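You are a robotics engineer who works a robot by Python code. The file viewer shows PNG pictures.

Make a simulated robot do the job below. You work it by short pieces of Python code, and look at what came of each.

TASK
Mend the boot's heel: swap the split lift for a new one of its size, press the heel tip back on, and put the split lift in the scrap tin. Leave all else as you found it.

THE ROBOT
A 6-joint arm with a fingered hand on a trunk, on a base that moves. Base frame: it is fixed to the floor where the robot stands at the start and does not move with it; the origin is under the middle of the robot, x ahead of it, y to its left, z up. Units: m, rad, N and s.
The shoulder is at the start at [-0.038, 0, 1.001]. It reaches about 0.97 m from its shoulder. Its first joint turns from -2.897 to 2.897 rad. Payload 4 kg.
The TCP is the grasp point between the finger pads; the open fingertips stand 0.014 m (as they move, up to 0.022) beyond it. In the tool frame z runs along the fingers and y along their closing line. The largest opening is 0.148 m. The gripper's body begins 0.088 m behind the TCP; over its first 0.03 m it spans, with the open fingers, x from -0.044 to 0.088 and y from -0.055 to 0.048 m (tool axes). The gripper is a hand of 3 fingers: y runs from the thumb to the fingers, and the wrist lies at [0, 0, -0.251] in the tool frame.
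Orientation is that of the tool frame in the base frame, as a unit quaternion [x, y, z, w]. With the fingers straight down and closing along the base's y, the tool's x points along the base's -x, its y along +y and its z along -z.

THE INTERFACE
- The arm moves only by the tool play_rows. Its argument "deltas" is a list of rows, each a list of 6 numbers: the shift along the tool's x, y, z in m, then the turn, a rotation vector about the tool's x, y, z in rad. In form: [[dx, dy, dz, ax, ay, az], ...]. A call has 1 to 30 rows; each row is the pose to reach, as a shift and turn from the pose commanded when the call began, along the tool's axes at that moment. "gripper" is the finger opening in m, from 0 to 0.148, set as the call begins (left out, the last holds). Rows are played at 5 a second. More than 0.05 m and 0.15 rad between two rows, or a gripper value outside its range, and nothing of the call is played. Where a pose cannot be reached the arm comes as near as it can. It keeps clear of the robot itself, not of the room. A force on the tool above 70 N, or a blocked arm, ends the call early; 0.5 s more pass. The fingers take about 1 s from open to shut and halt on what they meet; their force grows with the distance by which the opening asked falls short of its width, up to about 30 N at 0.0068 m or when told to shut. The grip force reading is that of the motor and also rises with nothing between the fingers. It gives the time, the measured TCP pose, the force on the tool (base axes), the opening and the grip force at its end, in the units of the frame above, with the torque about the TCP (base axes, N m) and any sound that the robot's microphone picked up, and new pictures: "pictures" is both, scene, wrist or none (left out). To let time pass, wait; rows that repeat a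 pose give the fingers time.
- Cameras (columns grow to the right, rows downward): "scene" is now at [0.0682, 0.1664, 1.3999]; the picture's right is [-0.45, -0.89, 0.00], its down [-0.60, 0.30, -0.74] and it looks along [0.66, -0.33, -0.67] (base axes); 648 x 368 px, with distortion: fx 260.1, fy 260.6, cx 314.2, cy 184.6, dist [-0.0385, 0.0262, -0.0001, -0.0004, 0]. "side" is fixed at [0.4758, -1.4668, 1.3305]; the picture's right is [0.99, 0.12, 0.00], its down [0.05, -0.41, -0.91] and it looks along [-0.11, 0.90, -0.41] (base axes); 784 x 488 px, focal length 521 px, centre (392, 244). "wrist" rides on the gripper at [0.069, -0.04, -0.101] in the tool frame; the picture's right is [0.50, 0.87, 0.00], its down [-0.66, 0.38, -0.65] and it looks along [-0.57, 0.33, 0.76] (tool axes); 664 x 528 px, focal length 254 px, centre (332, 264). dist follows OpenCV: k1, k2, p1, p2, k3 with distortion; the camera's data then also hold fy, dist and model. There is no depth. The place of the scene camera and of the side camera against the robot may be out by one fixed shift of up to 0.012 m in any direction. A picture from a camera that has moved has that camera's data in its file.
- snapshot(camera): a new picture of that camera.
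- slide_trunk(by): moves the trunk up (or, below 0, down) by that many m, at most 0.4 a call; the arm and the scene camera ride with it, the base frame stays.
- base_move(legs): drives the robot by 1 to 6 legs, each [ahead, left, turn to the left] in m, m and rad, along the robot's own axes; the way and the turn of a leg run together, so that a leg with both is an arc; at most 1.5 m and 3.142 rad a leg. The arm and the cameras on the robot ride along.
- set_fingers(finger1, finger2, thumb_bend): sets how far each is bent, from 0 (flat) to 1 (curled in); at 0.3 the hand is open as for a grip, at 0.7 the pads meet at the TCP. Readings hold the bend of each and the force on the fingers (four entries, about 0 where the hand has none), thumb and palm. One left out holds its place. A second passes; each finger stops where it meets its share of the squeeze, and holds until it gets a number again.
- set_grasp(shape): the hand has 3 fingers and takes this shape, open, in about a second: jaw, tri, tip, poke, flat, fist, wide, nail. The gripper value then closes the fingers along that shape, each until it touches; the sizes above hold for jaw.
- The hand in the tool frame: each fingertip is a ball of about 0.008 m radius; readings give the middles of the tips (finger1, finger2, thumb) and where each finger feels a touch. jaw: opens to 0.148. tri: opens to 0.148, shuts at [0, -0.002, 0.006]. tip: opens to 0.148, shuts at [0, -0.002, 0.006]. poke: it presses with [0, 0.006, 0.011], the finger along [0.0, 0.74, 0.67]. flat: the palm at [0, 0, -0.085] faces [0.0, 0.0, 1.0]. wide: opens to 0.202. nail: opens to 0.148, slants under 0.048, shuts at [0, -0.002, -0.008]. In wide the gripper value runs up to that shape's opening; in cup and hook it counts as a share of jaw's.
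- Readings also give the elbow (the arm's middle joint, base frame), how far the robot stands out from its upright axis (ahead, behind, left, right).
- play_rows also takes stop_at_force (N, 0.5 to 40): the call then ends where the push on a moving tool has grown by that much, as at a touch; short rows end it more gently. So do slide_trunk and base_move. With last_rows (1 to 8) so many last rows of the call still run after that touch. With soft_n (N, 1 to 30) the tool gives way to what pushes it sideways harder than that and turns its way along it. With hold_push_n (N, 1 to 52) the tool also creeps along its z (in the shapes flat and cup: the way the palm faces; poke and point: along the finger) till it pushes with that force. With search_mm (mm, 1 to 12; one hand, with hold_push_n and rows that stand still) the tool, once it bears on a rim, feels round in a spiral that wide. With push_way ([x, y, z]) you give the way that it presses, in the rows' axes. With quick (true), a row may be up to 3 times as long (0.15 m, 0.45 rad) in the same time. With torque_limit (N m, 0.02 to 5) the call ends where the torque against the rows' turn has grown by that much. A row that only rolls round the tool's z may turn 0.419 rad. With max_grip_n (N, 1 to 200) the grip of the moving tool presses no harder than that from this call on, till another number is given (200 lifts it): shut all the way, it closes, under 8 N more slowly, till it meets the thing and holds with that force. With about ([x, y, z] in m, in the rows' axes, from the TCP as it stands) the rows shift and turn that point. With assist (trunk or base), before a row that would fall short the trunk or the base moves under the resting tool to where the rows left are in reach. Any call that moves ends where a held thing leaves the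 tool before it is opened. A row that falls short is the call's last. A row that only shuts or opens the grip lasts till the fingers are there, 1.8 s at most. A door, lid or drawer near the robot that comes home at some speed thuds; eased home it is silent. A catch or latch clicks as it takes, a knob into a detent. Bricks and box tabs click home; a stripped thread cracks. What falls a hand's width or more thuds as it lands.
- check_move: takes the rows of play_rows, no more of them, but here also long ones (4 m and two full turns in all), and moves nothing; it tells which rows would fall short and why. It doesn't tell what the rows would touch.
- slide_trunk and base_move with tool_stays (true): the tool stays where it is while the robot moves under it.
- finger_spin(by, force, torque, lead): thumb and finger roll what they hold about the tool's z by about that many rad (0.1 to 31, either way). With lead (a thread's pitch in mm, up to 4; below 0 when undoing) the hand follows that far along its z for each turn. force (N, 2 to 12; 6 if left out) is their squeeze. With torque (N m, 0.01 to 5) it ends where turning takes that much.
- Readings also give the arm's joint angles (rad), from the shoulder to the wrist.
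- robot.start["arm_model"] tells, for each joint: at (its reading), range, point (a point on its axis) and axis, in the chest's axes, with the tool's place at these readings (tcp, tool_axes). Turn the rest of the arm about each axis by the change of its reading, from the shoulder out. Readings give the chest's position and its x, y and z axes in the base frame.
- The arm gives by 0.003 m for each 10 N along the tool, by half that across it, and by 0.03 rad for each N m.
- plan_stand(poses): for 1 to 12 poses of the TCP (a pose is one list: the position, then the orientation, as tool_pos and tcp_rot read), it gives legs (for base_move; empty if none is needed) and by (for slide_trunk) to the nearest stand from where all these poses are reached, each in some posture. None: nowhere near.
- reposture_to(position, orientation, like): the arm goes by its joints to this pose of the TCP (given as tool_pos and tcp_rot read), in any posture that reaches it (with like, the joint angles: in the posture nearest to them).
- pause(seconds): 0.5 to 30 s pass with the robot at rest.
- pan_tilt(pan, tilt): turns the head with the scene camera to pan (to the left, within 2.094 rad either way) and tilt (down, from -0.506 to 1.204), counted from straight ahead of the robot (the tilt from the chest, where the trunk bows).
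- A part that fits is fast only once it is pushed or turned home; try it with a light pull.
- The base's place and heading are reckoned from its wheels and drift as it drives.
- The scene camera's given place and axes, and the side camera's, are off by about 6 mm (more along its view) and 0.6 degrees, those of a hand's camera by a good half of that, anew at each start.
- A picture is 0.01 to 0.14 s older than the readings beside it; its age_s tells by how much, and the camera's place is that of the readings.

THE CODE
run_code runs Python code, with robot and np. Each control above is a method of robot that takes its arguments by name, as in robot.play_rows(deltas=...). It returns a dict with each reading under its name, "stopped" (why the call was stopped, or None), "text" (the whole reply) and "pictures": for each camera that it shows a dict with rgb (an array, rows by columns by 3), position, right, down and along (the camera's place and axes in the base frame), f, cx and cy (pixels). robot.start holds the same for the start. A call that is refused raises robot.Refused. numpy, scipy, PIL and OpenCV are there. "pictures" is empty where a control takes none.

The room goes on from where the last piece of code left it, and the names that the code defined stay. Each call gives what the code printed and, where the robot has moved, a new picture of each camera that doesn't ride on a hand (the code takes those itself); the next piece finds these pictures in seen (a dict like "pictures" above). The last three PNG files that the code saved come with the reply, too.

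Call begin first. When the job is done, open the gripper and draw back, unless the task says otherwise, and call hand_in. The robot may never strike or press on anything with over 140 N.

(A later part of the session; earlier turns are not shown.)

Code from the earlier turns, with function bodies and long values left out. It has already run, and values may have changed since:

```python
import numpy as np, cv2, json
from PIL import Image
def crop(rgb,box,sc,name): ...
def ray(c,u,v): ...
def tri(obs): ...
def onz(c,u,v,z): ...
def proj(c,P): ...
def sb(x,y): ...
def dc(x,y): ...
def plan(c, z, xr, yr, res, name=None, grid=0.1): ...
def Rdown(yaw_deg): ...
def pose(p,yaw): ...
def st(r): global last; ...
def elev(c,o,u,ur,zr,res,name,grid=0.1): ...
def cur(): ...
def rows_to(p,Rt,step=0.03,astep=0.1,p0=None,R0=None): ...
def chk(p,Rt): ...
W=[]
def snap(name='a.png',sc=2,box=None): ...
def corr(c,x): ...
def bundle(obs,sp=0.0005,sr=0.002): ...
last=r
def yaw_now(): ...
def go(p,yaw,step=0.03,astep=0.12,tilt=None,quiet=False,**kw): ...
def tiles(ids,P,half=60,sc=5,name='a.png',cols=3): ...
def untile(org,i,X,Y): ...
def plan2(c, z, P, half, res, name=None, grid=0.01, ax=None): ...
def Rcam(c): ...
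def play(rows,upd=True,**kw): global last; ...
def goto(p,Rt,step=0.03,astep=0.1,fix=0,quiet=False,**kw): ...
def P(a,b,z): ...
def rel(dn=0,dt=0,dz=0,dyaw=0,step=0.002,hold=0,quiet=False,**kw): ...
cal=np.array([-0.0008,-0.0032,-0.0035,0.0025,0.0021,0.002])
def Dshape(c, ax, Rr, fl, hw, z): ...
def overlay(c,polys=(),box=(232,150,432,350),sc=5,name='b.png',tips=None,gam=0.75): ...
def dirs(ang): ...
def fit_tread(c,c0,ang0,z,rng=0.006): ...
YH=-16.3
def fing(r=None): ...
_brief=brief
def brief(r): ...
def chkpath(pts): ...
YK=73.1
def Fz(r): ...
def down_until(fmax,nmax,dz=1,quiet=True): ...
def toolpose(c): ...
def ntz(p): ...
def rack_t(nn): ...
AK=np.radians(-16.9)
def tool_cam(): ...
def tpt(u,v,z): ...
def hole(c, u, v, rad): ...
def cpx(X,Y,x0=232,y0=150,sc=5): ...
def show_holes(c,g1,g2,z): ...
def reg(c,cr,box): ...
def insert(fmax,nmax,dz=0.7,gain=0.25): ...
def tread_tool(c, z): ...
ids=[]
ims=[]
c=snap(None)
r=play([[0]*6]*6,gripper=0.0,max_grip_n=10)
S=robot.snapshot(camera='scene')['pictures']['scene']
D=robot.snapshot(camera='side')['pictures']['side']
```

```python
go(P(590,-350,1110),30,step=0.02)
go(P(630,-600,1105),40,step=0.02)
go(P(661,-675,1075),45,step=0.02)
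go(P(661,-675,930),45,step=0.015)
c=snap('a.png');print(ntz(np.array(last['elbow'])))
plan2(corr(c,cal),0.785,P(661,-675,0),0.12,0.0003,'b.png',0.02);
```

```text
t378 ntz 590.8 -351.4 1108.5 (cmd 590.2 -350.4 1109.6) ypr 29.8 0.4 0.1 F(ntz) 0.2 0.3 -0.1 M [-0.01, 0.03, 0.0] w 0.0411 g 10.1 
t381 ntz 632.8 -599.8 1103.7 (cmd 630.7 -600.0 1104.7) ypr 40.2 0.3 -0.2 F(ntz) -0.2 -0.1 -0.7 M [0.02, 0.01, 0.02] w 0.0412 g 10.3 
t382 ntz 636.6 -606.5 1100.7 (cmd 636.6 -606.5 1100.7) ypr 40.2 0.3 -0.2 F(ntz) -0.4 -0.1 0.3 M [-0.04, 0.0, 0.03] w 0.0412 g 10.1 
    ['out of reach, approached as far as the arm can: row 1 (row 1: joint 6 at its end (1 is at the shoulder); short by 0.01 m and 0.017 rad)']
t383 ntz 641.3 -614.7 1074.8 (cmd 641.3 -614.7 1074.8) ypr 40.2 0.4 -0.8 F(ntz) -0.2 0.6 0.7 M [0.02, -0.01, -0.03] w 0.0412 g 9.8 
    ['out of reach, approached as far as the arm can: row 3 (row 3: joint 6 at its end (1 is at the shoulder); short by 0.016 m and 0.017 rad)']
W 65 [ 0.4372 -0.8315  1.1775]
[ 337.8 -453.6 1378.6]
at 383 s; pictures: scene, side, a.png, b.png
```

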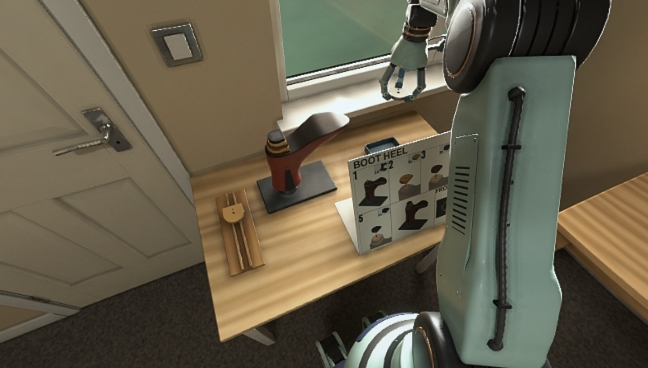

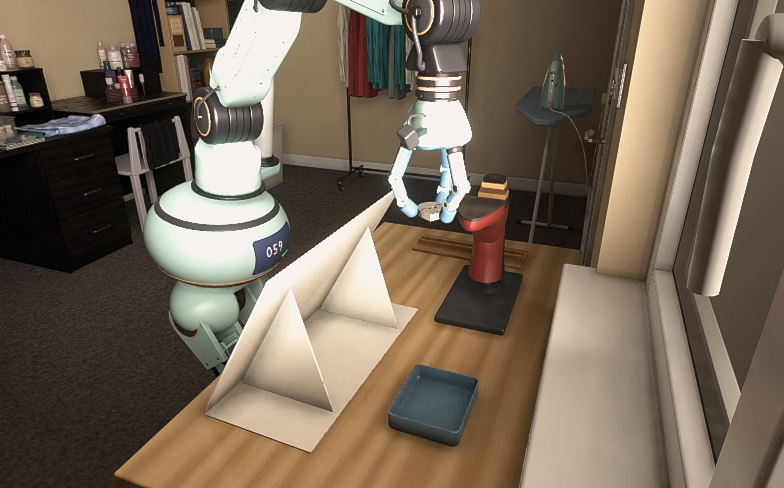

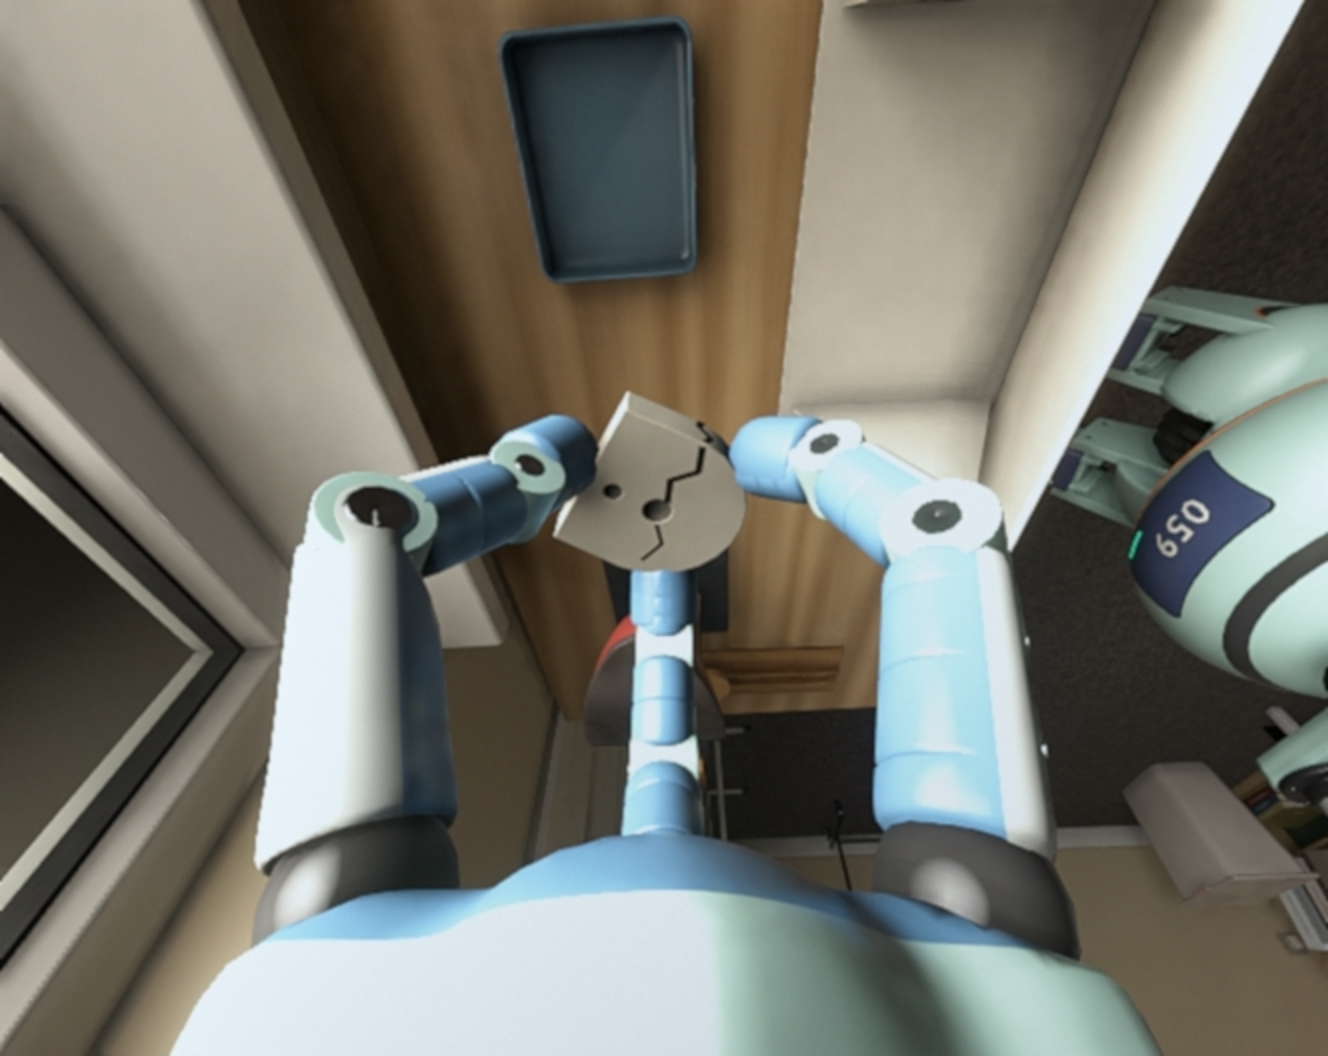

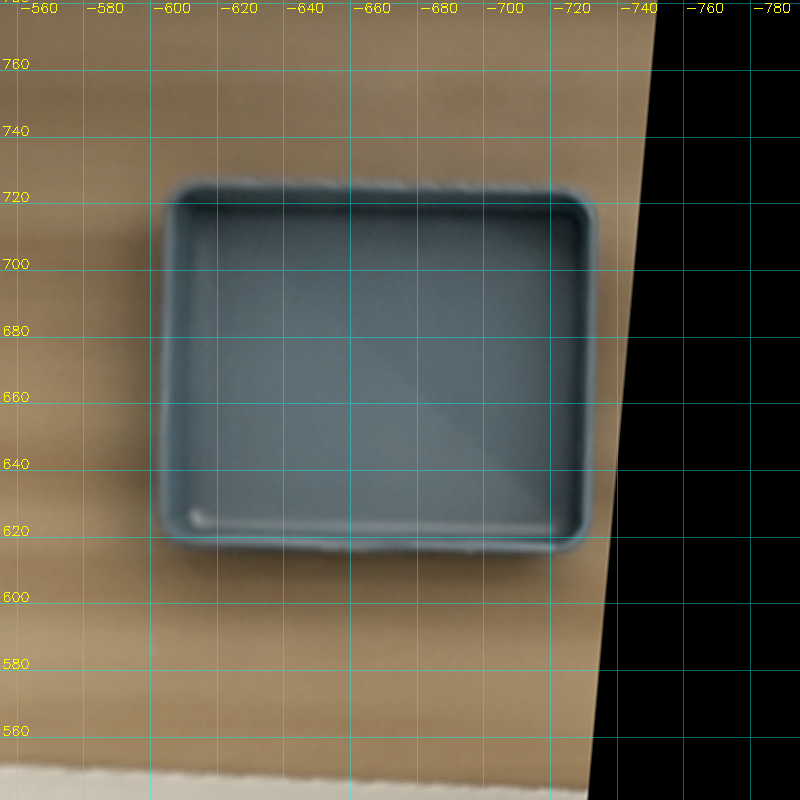

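```python
go(P(641,-615,1075),15.2)
chkpath([(P(680,-668,1020),15.2),(P(681,-668,900),15.2),(P(681,-668,770),15.2)])
r=go(P(678,-668,1020),15.2,step=0.015)
r=go(P(681,-668,900),15.2,step=0.015)
r=go(P(681,-668,830),15.2,step=0.01);print(ntz(np.array(last['elbow'])))
c=snap('a.png')
```

```text
t384 ntz 640.6 -615.2 1078.3 (cmd 640.8 -615.1 1076.6) ypr 15.1 0.2 -0.0 F(ntz) -0.0 0.1 -0.7 M [-0.01, 0.02, 0.01] w 0.0412 g 10.1 
every row is in reach
t385 ntz 678.4 -668.0 1020.0 (cmd 678.1 -668.0 1020.0) ypr 15.2 0.2 -0.0 F(ntz) -0.2 -0.6 -1.0 M [0.01, 0.0, -0.03] w 0.0418 g 9.9 
t388 ntz 680.7 -668.6 899.7 (cmd 680.9 -668.2 899.9) ypr 15.2 0.2 -0.0 F(ntz) -0.6 0.2 -1.1 M [0.0, -0.04, 0.0] w 0.042 g 9.8 
t389 ntz 680.2 -667.1 830.8 (cmd 680.8 -667.8 830.2) ypr 15.2 0.2 -0.0 F(ntz) -0.2 0.4 -0.4 M [0.01, 0.01, 0.01] w 0.0419 g 10.3 
[ 405.9 -507.2 1226. ]
W 66 [ 0.4322 -0.8753  0.9325]
at 389 s; pictures: scene, side, a.png
```

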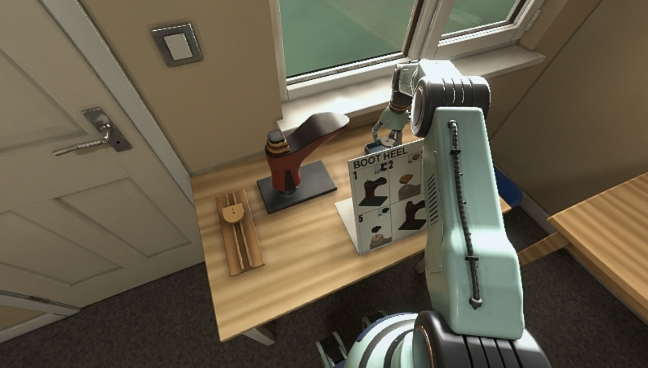

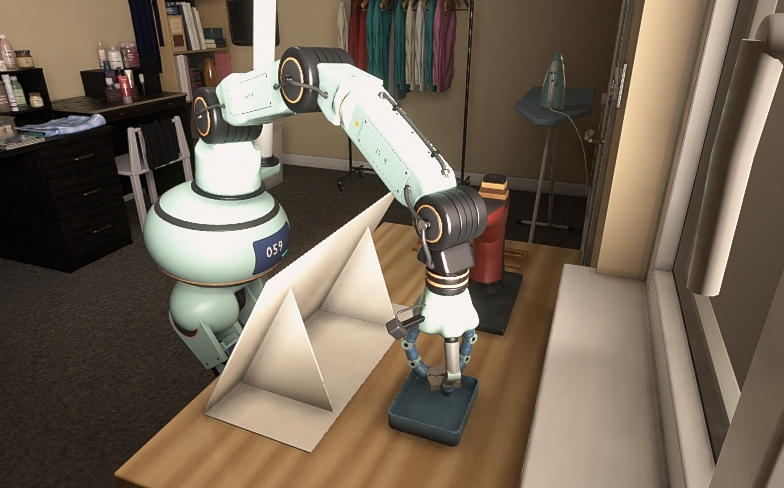

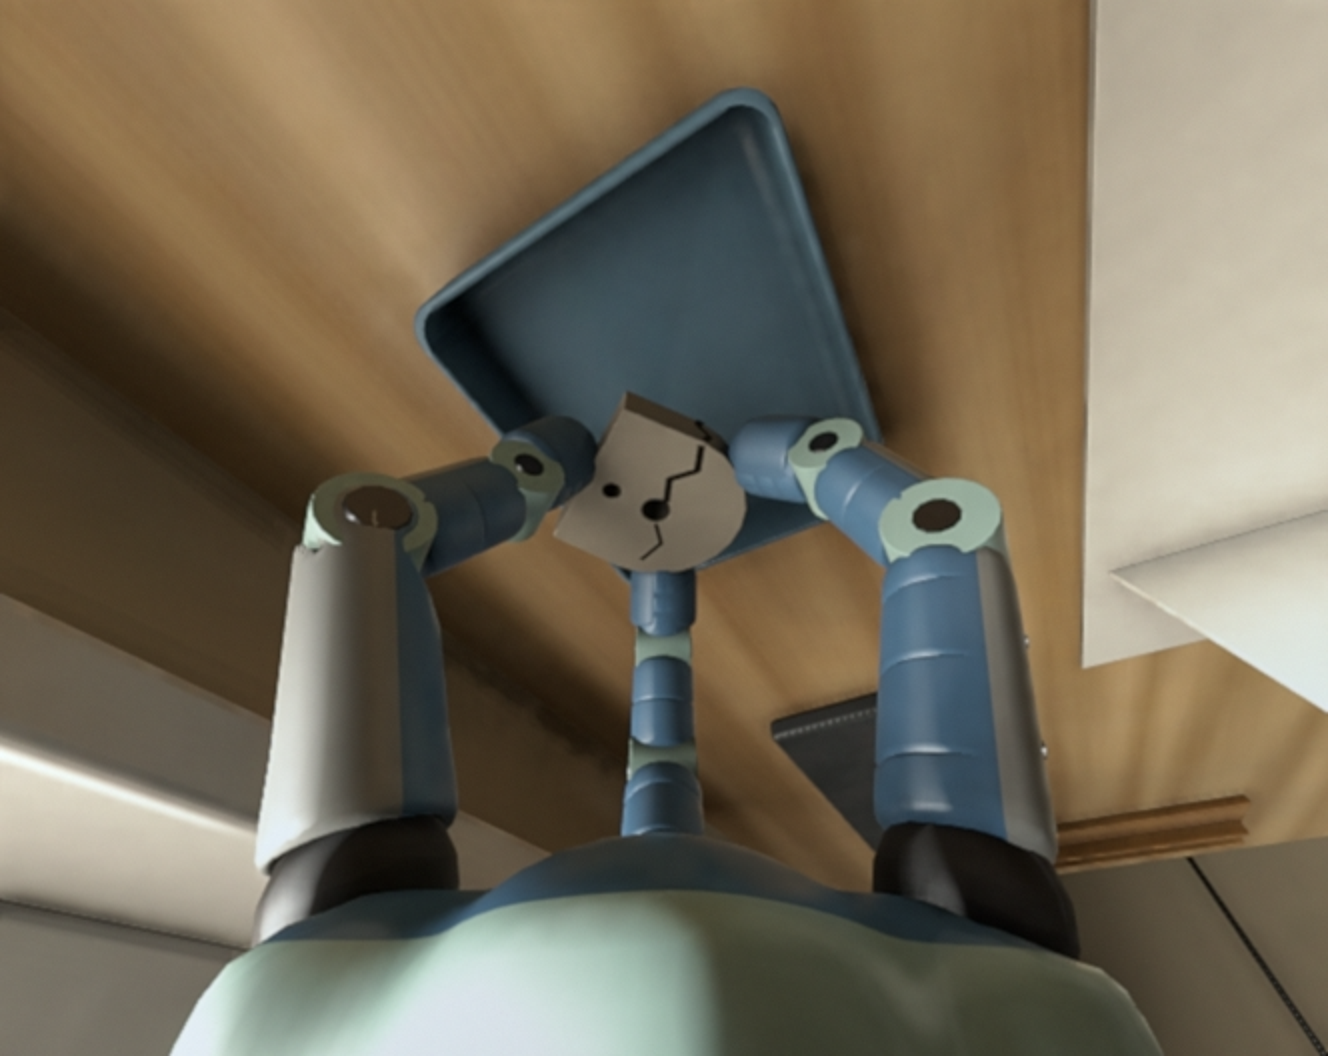

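```python
for a,b in [((690,20),(765,96)),((503,36),(418,318))]:
    print(ntz(tri([(corr(W[65],cal),a[0]/2,a[1]/2),(corr(W[66],cal),b[0]/2,b[1]/2)])[0]))
go(P(681,-668,795),15.2,step=0.005)
r=down_until(1.2,16,dz=1.7);_brief(r);fing()
c=snap('a.png');print(ntz(np.array(last['elbow'])))
```

```text
[ 617.5 -728.6  782.9]
[ 717.6 -732.1  794.9]
t391 ntz 682.1 -667.7 794.9 (cmd 681.3 -667.9 795.0) ypr 15.2 0.2 -0.0 F(ntz) -0.2 -0.5 -0.4 M [0.04, -0.01, 0.0] w 0.0416 g 10.0 
cmd z 793.3 meas 794.1 F -0.2 -0.2 -0.1  
cmd z 791.6 meas 791.8 F 0.2 -0.2 -0.5  
cmd z 789.9 meas 789.0 F 0.2 0.2 -0.3  
cmd z 788.2 meas 787.8 F 0.1 0.1 -0.2  
cmd z 786.5 meas 785.8 F -0.0 -0.3 -0.3  
cmd z 784.8 meas 784.2 F -0.0 0.5 -0.0  
cmd z 783.1 meas 782.4 F 0.2 0.1 -0.3  
cmd z 781.4 meas 781.6 F 0.1 0.1 -0.7  
cmd z 779.7 meas 780.3 F 0.1 -0.2 -0.6  
cmd z 778.0 meas 778.8 F 0.2 -0.0 0.1  
cmd z 776.3 meas 778.6 F 0.2 0.4 1.7  
t399 ntz 679.6 -667.8 778.6 (cmd 681.3 -667.9 776.3) ypr 15.1 -0.2 0.4 F(ntz) 0.8 0.0 3.0 M [0.03, 0.04, -0.03] w 0.0419 g 9.6 
    ['mean force: [0.26, 0.3, 1.73]', 'touch: [[0.0204, 0.011, 0.0078], [-0.0192, 0.0096, 0.0058], [-0.0003, -0.0244, 0.0057]]']
    tips [[24.2, 13.7, 5.6], [-23.4, 14.0, 6.4], [-0.5, -29.6, 6.1]] ff [10.7, 8.9] [11.7, 0.1] [0.6, 0.59, 0.58]
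W 67 [ 0.432  -0.8765  0.8795]
[ 414.4 -511.7 1190.7]
at 399 s; pictures: scene, side, a.png
```

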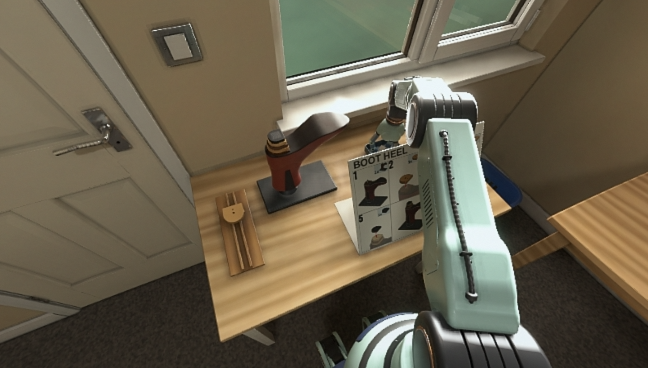

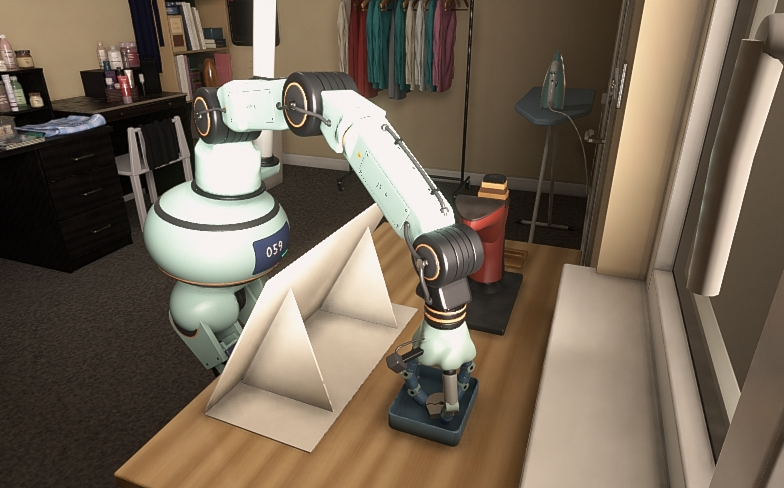

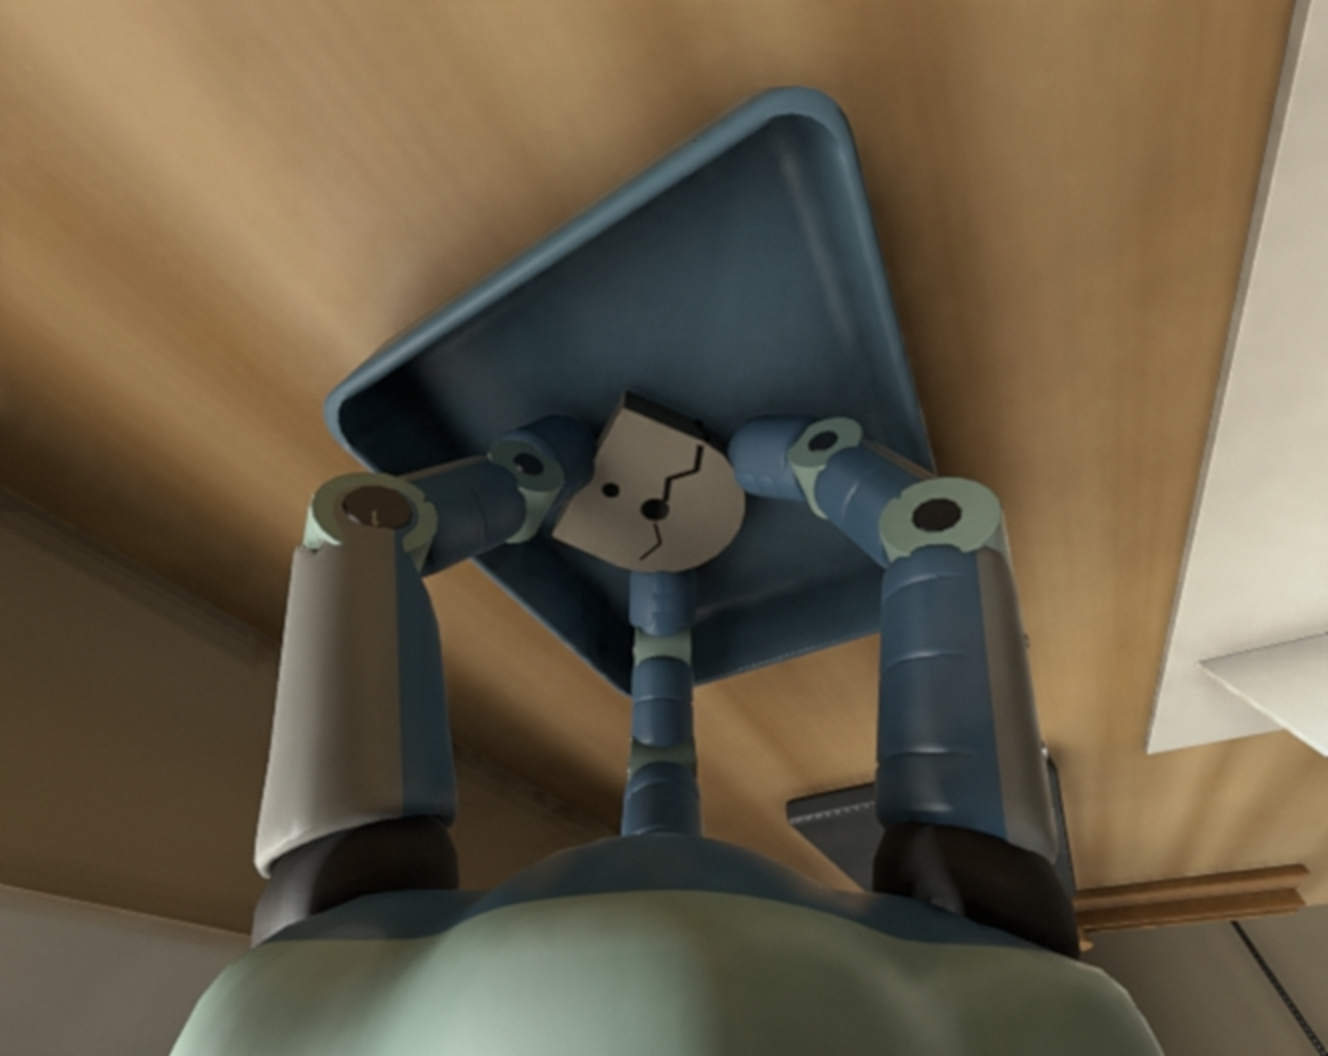

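```python
rel(dz=2.0,hold=1,upd=False)
r=play([[0]*6]*4,gripper=0.05);_brief(r)
rel(dz=30,step=0.004)
go(P(681,-668,900),15.2,step=0.015)
c=snap('a.png')
go(P(672,-660,1040),15.2,step=0.02)
go(P(630,-600,1115),10,step=0.02,gripper=0.12,max_grip_n=200)
```

```text
t400 ntz 679.5 -667.8 779.1 (cmd 681.3 -667.9 778.3) ypr 15.1 -0.1 0.5 F(ntz) -0.4 -0.4 0.6 M [0.03, 0.07, 0.0] w 0.0414 g 9.8 
t402 ntz 679.5 -667.8 779.0 (cmd 681.3 -667.9 778.3) ypr 15.1 -0.2 0.5 F(ntz) 0.6 -0.0 0.5 M [0.0, 0.0, -0.02] w 0.0477 g 0.0 
    ['mean force: [0.22, -0.08, 0.53]', 'touch: [[0.0308, 0.0116, 0.0149], -, -]']
t404 ntz 681.1 -665.2 808.1 (cmd 681.2 -667.2 808.2) ypr 15.1 -0.2 0.3 F(ntz) -0.6 0.5 1.1 M [0.01, -0.01, 0.01] w 0.0498 g 0.2 
t406 ntz 680.6 -668.0 901.1 (cmd 680.9 -668.0 900.3) ypr 15.1 -0.2 0.3 F(ntz) 0.5 0.3 -0.5 M [0.04, -0.01, -0.01] w 0.0498 g 0.0 
W 68 [ 0.4328 -0.876   1.0009]
t408 ntz 672.3 -658.6 1038.9 (cmd 672.1 -659.7 1039.7) ypr 15.1 -0.2 0.3 F(ntz) 0.9 -0.4 0.2 M [0.01, 0.01, -0.02] w 0.0498 g 0.0 
t409 ntz 627.8 -601.0 1115.0 (cmd 629.5 -600.2 1115.0) ypr 9.9 -0.1 -0.3 F(ntz) -0.5 -0.1 0.2 M [-0.03, 0.0, -0.02] w 0.1195 g 0.0
at 409 s; pictures: scene, side, a.png
```

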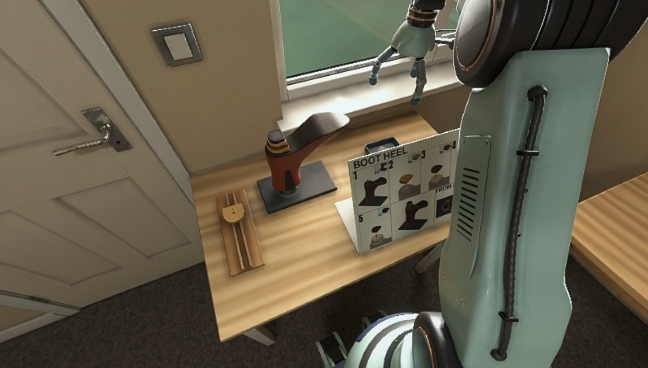

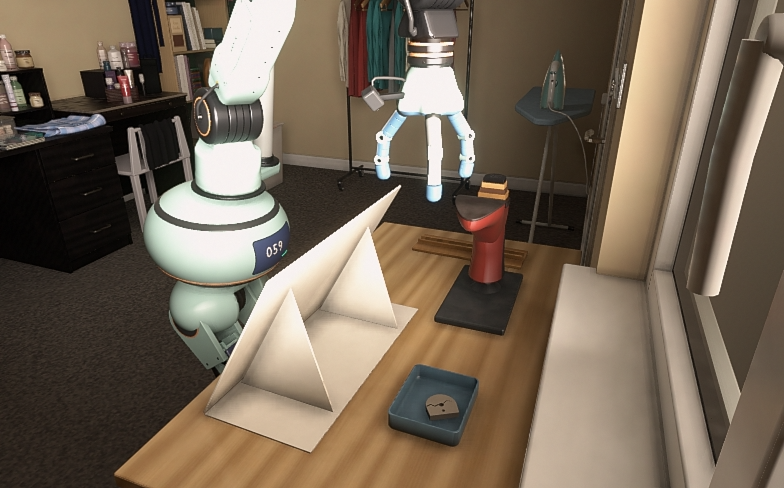

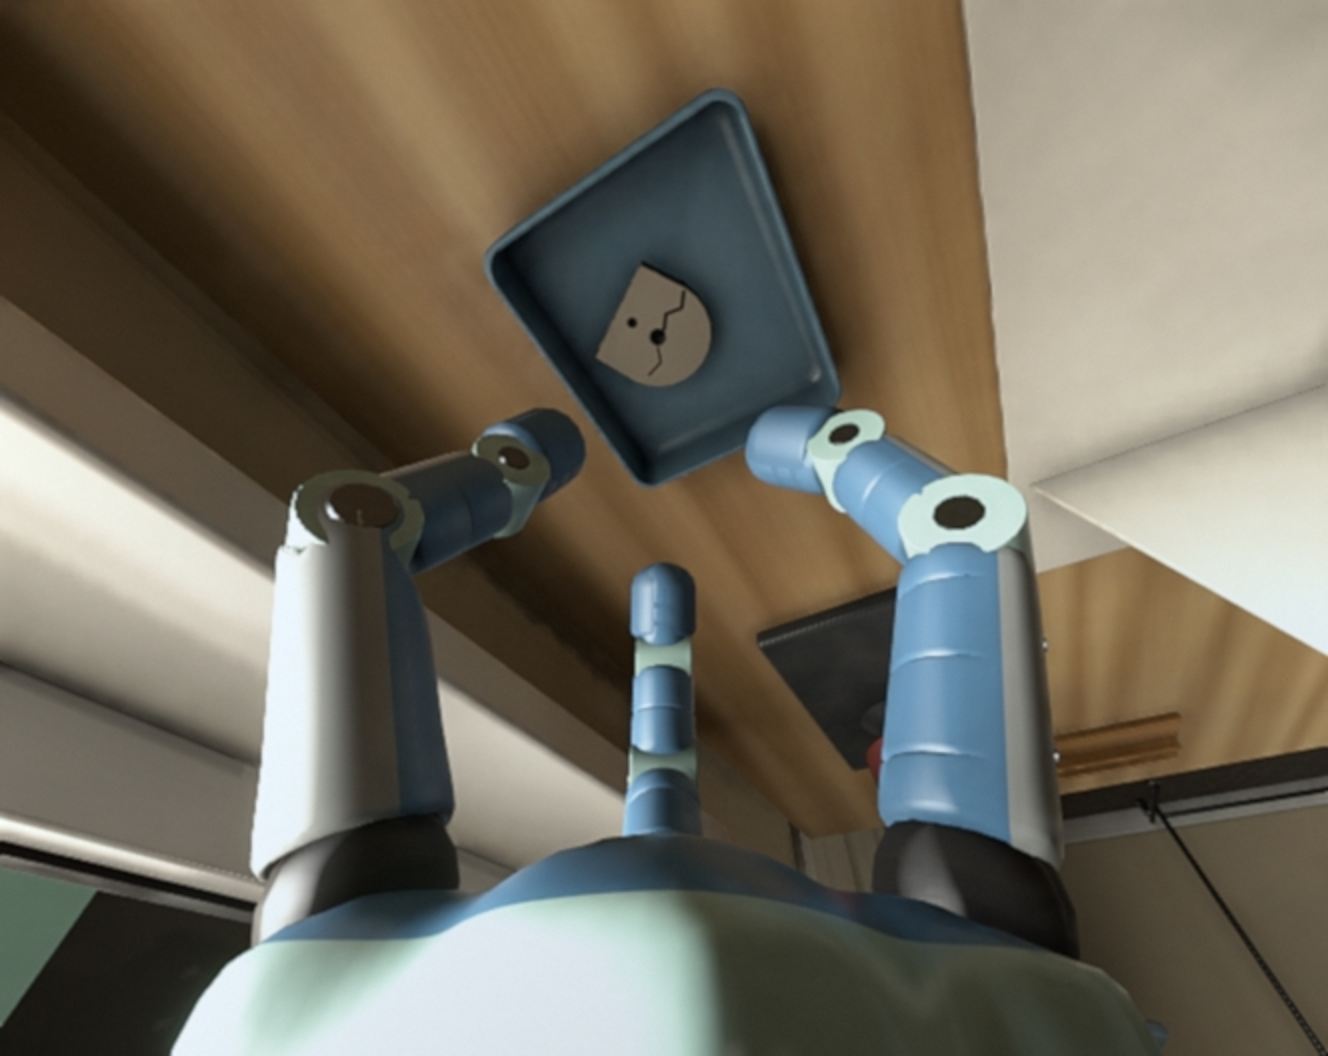

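```python
chkpath([(P(520,-600,1200),-5),(P(400,-650,1280),-15)])
go(P(520,-600,1200),-5,gripper=0.148)
go(P(400,-650,1280),-15)
D=robot.snapshot(camera='side')['pictures']['side'];D0=robot.start['pictures']['side']
Image.fromarray(np.hstack([cv2.resize(x['rgb'][160:460,370:550],None,fx=4,fy=4,interpolation=cv2.INTER_CUBIC) for x in (D0,D)])).save('a.png')
```

```text
every row is in reach
t411 ntz 519.4 -601.3 1202.0 (cmd 519.9 -600.3 1200.5) ypr -4.9 -0.1 0.3 F(ntz) 0.1 0.1 -0.1 M [-0.01, 0.01, 0.0] w 0.1472 g 0.0 
t412 ntz 399.9 -650.1 1279.0 (cmd 400.0 -650.0 1279.8) ypr -14.8 0.2 0.0 F(ntz) -0.2 -0.5 0.0 M [0.0, 0.03, 0.02] w 0.1472 g 0.1
at 412 s; pictures: scene, side, a.png
```

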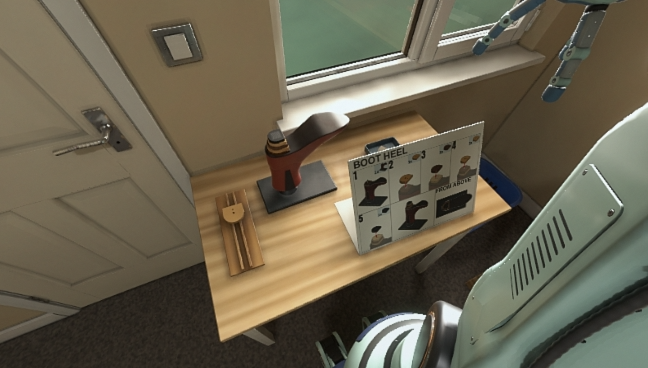

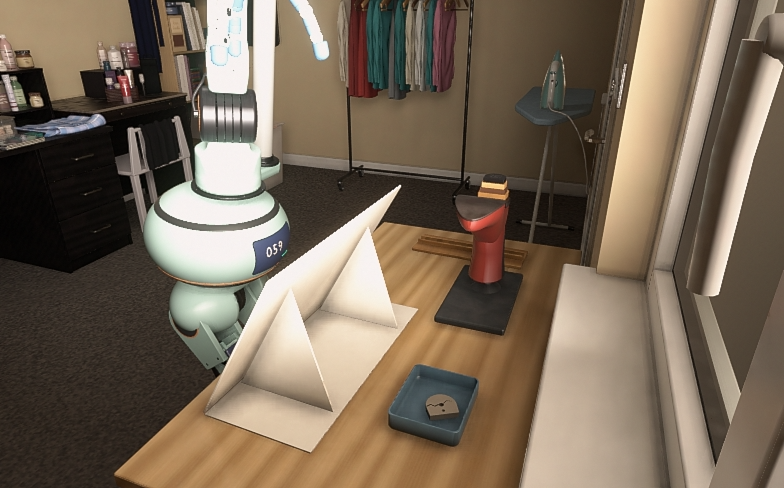

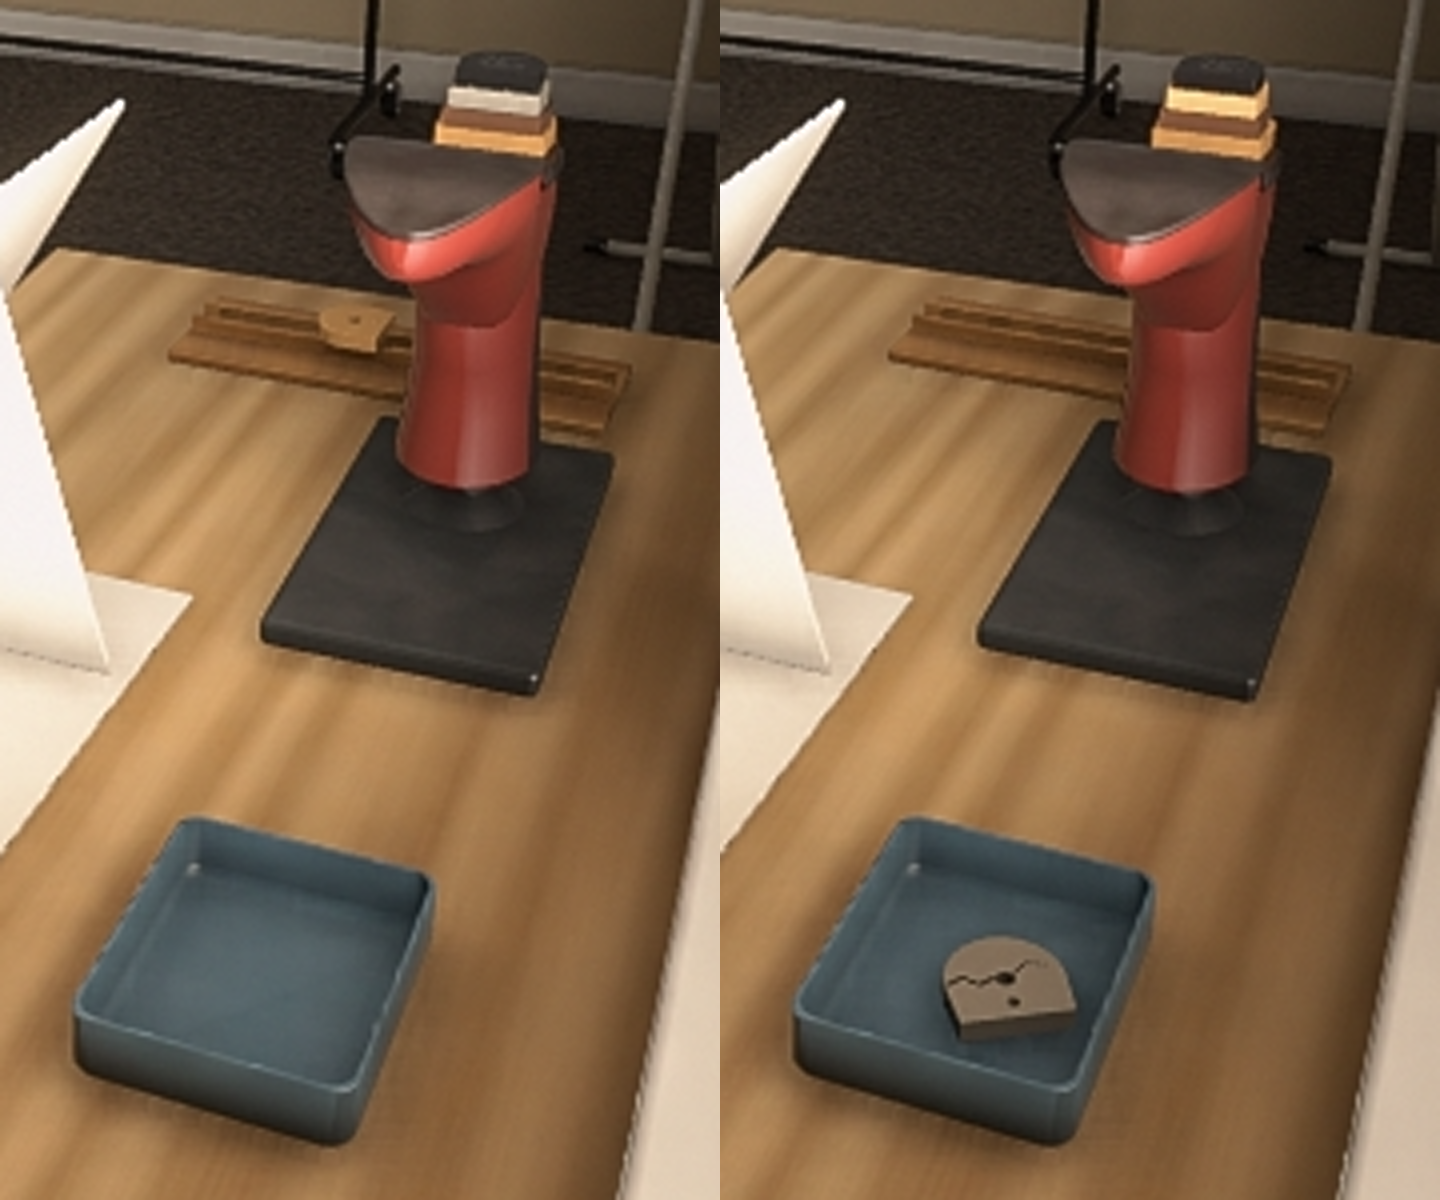

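Request:
hand_in()

```text
Handed in.
```

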